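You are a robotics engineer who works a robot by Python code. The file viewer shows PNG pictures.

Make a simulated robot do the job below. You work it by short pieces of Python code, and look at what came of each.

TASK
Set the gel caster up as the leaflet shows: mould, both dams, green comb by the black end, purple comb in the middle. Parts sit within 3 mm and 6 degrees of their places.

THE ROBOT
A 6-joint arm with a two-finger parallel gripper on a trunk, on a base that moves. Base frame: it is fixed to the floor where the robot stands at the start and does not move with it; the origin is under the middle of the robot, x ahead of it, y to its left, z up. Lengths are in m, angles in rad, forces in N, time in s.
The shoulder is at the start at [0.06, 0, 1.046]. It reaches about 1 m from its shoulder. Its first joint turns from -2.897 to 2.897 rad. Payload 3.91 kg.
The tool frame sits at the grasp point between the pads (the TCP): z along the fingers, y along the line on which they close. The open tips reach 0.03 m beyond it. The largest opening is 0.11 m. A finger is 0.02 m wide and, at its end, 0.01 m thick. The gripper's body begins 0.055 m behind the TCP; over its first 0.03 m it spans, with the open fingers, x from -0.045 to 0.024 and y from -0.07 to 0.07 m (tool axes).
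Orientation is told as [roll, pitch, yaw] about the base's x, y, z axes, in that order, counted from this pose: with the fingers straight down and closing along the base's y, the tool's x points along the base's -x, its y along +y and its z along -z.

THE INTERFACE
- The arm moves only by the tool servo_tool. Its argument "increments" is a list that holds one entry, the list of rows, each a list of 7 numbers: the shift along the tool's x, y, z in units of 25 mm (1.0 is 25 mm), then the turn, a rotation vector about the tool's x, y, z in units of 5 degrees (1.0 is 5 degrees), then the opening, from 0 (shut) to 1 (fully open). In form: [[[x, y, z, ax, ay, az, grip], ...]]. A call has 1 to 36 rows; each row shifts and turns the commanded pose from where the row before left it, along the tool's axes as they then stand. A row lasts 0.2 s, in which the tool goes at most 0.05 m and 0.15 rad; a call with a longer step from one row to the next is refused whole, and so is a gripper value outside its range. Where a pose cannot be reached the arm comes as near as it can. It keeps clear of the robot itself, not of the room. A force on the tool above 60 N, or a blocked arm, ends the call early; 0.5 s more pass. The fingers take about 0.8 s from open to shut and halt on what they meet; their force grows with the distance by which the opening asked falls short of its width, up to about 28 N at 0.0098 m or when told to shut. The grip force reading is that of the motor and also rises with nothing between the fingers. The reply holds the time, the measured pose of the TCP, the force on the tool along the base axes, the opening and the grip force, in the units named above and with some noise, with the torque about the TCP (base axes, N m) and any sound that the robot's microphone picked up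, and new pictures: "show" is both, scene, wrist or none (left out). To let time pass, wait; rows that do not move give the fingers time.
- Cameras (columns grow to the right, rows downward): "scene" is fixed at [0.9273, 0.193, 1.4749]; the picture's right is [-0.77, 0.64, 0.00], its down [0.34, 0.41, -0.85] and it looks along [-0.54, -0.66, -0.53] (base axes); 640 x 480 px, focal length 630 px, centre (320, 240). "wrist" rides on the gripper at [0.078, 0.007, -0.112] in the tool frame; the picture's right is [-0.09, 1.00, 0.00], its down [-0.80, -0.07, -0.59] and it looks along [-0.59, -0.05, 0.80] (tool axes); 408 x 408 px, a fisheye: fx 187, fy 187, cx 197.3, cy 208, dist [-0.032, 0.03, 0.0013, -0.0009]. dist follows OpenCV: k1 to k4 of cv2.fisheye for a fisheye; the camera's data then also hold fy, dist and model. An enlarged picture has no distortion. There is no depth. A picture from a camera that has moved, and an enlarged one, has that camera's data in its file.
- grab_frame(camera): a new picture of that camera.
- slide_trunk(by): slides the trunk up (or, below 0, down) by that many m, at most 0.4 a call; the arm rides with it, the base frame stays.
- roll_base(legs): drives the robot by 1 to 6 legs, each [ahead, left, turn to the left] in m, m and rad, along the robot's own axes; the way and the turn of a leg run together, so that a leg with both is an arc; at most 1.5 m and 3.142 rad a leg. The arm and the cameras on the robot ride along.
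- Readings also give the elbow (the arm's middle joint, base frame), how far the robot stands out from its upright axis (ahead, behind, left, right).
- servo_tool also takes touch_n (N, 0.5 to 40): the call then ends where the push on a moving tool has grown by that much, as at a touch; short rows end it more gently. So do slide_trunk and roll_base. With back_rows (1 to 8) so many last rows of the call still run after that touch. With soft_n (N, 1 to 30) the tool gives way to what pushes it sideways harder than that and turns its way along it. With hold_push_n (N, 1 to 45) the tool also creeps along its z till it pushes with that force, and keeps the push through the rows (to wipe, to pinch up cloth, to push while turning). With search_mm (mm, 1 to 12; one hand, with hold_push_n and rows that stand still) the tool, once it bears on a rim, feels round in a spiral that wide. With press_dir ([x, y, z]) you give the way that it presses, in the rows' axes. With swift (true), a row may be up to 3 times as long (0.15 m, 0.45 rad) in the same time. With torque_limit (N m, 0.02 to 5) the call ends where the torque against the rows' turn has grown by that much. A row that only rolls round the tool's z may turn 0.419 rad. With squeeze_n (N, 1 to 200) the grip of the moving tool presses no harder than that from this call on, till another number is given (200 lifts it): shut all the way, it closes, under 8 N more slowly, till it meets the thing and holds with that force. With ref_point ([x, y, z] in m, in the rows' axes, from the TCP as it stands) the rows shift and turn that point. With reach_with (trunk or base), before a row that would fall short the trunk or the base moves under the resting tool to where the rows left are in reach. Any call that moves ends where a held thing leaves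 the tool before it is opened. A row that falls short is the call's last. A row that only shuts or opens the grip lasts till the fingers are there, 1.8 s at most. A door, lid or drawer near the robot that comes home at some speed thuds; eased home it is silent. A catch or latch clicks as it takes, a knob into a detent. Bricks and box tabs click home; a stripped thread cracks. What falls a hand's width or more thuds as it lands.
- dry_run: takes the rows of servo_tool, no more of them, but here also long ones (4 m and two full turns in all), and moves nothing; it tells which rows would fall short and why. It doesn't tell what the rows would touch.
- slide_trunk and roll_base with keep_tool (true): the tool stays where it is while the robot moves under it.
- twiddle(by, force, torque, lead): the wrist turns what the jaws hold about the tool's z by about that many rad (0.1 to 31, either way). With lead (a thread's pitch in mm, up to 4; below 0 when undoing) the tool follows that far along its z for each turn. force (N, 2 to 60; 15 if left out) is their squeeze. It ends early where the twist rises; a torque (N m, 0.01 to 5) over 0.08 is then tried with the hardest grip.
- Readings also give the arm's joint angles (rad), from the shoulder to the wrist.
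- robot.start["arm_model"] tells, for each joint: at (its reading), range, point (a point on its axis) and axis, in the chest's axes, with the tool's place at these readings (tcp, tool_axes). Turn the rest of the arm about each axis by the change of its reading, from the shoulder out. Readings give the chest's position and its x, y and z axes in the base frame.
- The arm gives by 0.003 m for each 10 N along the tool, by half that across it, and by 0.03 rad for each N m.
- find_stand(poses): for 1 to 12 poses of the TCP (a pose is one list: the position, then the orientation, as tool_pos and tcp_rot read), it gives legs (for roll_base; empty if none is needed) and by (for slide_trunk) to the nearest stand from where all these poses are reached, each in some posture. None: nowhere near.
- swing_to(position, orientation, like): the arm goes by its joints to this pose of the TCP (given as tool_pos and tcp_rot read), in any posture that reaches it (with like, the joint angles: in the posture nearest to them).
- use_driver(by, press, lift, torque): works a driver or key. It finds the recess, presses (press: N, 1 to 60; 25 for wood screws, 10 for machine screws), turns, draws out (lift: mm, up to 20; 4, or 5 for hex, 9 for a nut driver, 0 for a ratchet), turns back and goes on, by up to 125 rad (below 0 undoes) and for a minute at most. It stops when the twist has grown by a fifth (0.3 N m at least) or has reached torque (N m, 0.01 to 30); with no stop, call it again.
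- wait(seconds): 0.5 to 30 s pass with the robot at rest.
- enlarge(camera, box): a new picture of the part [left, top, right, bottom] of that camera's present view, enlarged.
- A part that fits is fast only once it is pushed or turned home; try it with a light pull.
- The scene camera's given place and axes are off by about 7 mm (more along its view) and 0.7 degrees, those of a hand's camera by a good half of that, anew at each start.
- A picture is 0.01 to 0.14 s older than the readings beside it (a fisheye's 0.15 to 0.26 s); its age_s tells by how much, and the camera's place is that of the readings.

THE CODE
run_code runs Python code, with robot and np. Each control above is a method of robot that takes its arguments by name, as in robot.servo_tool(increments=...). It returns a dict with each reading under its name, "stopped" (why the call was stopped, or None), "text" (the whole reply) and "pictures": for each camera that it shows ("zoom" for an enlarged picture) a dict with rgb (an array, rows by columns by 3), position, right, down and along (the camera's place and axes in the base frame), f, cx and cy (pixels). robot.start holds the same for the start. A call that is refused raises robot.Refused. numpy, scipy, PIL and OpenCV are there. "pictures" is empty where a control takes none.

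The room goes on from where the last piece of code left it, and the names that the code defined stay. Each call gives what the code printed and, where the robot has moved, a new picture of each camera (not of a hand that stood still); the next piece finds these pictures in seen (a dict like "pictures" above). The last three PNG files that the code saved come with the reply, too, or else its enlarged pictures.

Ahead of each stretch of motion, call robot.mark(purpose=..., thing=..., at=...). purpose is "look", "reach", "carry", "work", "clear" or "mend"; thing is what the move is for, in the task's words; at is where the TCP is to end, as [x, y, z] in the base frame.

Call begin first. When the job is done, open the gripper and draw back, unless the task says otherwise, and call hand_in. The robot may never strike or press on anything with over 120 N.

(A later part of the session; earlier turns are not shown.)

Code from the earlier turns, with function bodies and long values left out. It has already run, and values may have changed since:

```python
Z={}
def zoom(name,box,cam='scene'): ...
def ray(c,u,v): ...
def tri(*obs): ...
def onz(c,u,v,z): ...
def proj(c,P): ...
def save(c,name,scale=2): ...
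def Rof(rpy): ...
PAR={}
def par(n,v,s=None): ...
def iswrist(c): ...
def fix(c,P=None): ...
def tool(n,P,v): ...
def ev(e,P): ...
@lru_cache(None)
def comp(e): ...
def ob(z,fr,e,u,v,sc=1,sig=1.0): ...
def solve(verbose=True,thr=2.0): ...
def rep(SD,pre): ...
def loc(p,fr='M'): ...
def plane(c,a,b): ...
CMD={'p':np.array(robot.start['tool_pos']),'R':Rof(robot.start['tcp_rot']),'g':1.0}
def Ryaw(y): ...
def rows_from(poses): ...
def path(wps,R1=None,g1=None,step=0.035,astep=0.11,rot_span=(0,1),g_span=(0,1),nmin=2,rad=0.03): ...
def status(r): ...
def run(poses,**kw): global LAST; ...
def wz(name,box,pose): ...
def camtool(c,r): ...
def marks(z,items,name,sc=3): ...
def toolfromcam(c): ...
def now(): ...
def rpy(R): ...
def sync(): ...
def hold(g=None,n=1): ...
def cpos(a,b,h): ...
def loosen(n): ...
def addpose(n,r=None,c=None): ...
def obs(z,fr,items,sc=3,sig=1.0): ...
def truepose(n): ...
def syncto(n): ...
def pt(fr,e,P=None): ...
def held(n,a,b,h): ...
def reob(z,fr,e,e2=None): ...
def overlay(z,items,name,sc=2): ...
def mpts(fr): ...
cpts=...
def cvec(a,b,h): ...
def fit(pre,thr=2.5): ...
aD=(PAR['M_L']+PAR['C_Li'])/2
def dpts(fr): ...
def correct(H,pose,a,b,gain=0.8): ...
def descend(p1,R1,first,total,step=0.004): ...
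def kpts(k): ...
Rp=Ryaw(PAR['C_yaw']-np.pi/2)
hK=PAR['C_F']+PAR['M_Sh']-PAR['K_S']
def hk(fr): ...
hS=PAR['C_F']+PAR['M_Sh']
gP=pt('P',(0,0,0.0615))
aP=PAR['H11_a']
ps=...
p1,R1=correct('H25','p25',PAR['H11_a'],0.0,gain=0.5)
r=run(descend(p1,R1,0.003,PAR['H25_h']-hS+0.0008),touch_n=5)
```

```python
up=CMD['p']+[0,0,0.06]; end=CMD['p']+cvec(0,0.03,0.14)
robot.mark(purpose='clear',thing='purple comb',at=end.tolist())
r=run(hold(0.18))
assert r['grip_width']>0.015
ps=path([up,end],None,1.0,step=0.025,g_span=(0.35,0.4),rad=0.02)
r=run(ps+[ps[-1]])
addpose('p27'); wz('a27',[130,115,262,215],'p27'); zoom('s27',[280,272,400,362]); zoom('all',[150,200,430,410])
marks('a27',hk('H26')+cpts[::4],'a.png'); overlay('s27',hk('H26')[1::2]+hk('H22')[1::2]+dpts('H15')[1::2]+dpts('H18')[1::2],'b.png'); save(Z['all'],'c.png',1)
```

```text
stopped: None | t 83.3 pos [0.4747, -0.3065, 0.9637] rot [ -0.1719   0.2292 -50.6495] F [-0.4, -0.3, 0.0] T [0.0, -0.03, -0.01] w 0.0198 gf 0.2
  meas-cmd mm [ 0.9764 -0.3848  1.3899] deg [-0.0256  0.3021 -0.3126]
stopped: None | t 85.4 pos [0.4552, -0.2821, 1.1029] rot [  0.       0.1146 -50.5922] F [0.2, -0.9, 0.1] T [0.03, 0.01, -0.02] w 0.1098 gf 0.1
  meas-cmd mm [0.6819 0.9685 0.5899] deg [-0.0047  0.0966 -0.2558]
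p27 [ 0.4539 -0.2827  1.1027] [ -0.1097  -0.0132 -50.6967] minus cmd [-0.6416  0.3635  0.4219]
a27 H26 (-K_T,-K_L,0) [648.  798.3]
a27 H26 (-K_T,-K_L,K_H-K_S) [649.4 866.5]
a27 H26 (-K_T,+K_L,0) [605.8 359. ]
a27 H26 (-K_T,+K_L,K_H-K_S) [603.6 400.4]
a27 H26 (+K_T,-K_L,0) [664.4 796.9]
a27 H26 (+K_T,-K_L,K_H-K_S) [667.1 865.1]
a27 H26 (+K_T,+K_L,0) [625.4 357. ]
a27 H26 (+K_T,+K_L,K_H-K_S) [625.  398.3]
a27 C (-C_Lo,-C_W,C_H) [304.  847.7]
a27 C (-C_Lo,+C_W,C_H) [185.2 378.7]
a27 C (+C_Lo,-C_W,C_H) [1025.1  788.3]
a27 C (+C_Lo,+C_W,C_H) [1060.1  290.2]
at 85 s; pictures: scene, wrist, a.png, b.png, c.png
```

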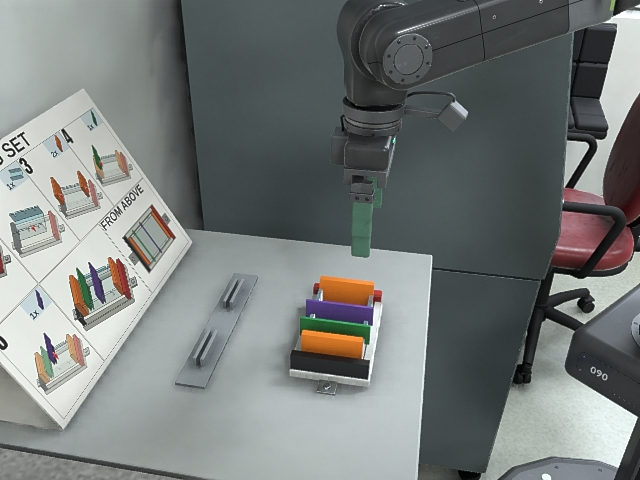

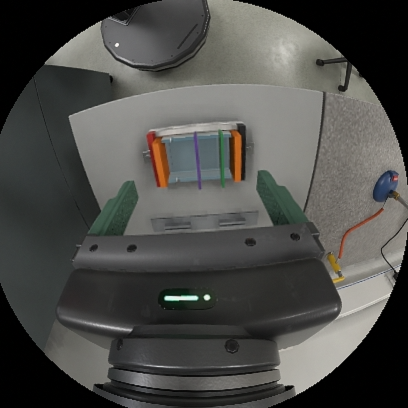

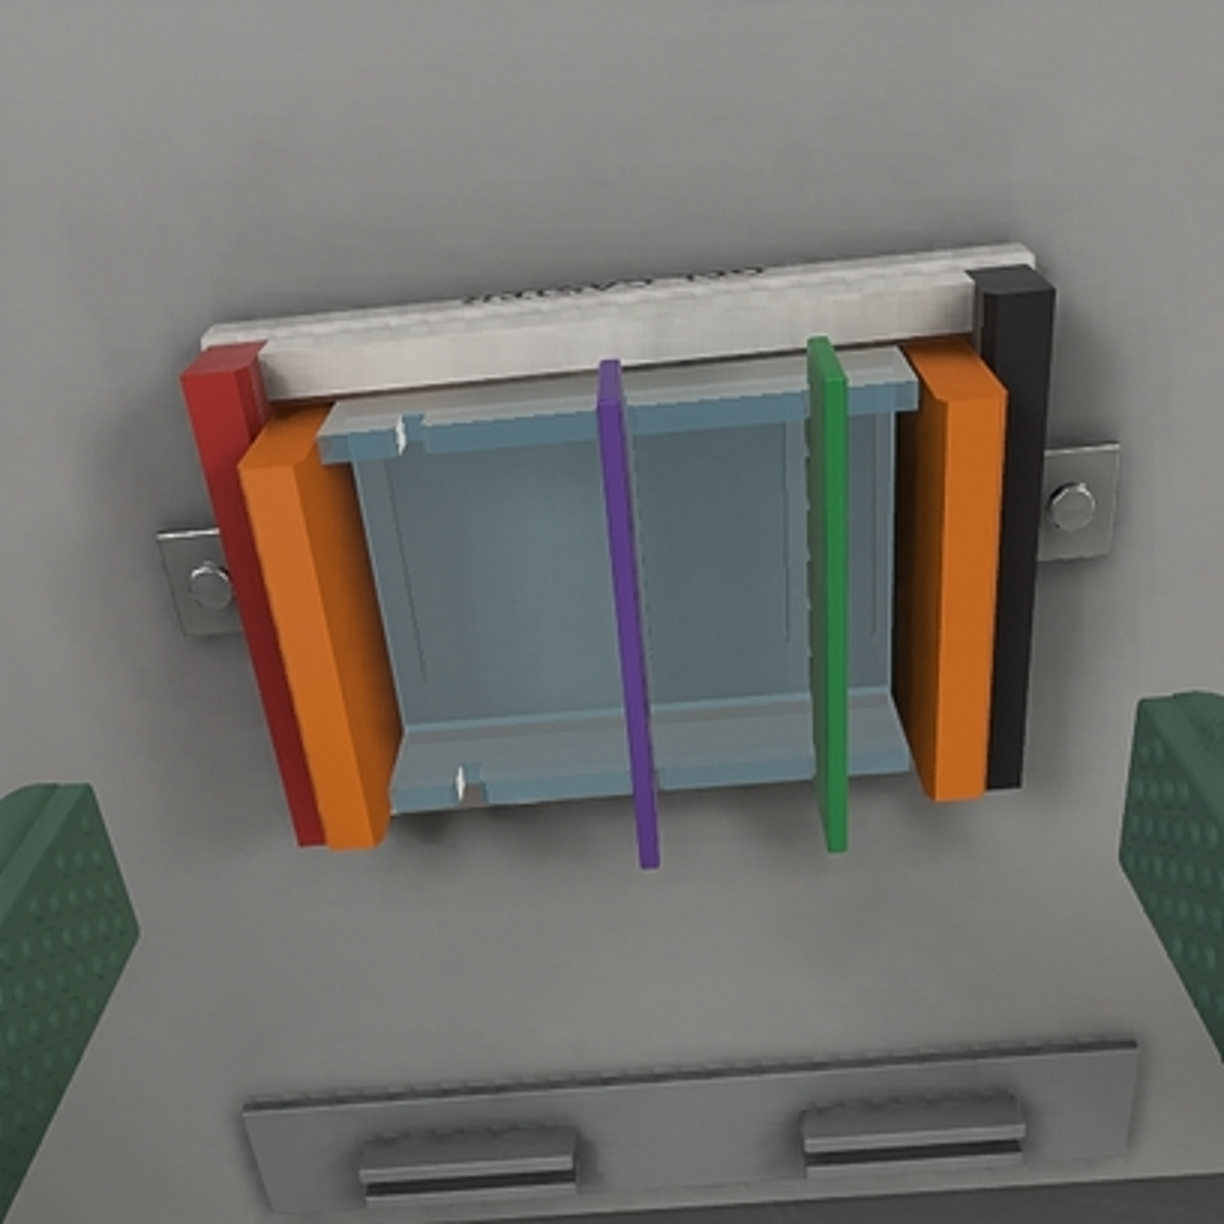

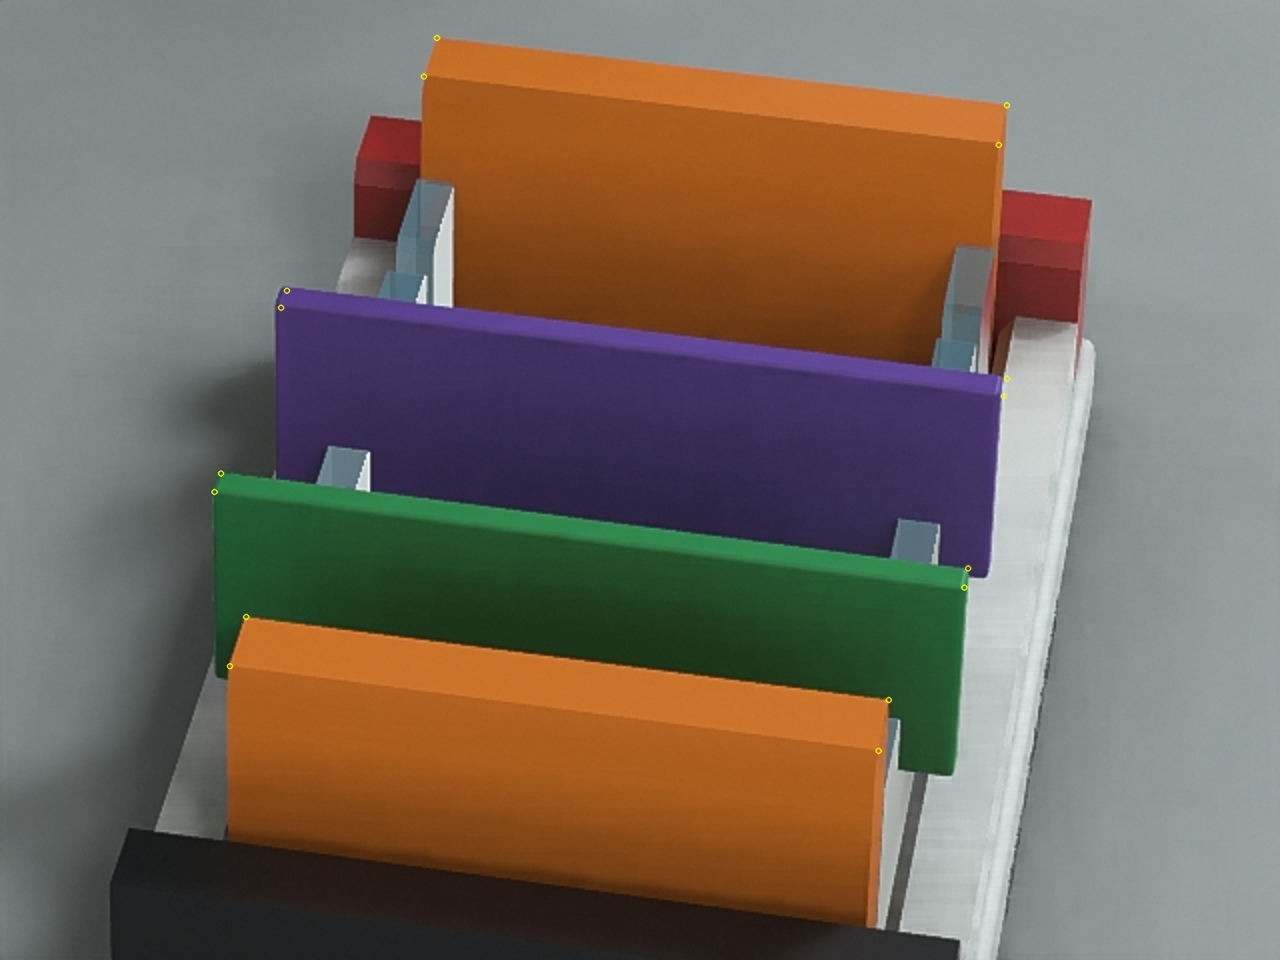

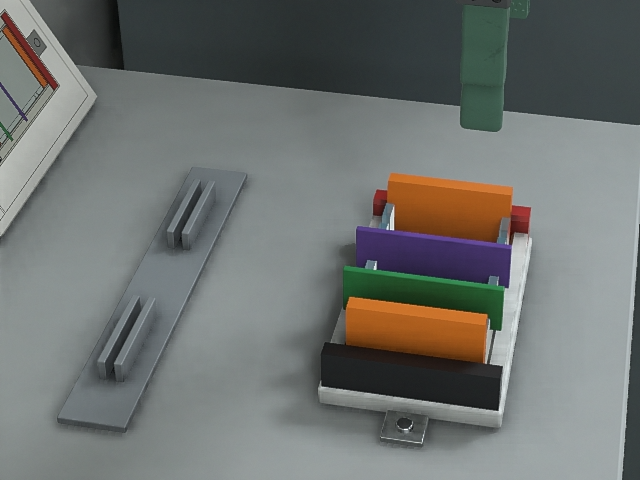

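```python
obs('a27','C',[('(-C_Lo,C_W,C_H)',180,377),('(C_Lo,C_W,C_H)',1055,288),('(C_Lo,-C_W,C_H)',1020,788),('(-C_Lo,-C_W,C_H)',298,847)],3,0.7)
obs('a27','H26',[('(-K_T,K_L,K_H-K_S)',597,403),('(K_T,K_L,K_H-K_S)',620,401),('(-K_T,K_L,0)',600,361),('(K_T,K_L,0)',620,359),('(-K_T,-K_L,K_H-K_S)',641,869),('(K_T,-K_L,K_H-K_S)',659,868)],3,0.7)
obs('a27','H22',[('(-K_T,K_L,K_H-K_S)',826,378),('(K_T,K_L,K_H-K_S)',847,376),('(-K_T,-K_L,K_H-K_S)',829,853),('(K_T,-K_L,K_H-K_S)',847,851)],3,0.7)
obs('s27','H26',[('(-K_T,-K_L,K_H-K_S)',282,287),('(K_T,-K_L,K_H-K_S)',276,304),('(-K_T,K_L,K_H-K_S)',1004,375),('(K_T,K_L,K_H-K_S)',1001,393),('(K_T,K_L,0)',987,578)],2)
SD=fit(['H11','H15','H18','H22','H26'],3); print('wanted: dams a=+-',aD,'h',PAR['C_F'],'| green a',PAR['M_S'],'comb h',hS)
```

```text
rms 0.5985235203122504
H11_a=-0.4(0.1) H11_b=-0.2(0.1) H11_h=11.8(0.2) H11_ra=-0.00(0.01) H11_rb=0.00(0.01) H11_rz=-0.01(0.07)
H15_a=-61.2(0.8) H15_b=0.1(0.1) H15_h=12.0(0.2) H15_ra=-0.01(0.06) H15_rb=-0.29(0.91) H15_rz=-0.21(0.15)
H18_a=62.0(0.8) H18_b=0.2(0.2) H18_h=12.2(0.2) H18_ra=-0.00(0.22) H18_rb=-0.36(0.95) H18_rz=0.05(0.18)
H22_a=37.3(0.2) H22_b=-0.3(0.1) H22_h=34.0(0.2) H22_ra=0.13(0.15) H22_rb=0.21(0.36) H22_rz=-0.23(0.13)
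H26_a=-0.8(0.3) H26_b=-0.5(0.1) H26_h=34.1(0.3) H26_ra=0.17(0.22) H26_rb=0.03(0.54) H26_rz=-0.27(0.24)
wanted: dams a=+- 0.061459823862810466 h 0.011908768259138116 | green a 0.03801273014248537 comb h 0.03390375080884549
at 85 s; pictures: none, as the robot has not moved
```

Request:
hand_in()

```text
Handed in.
```

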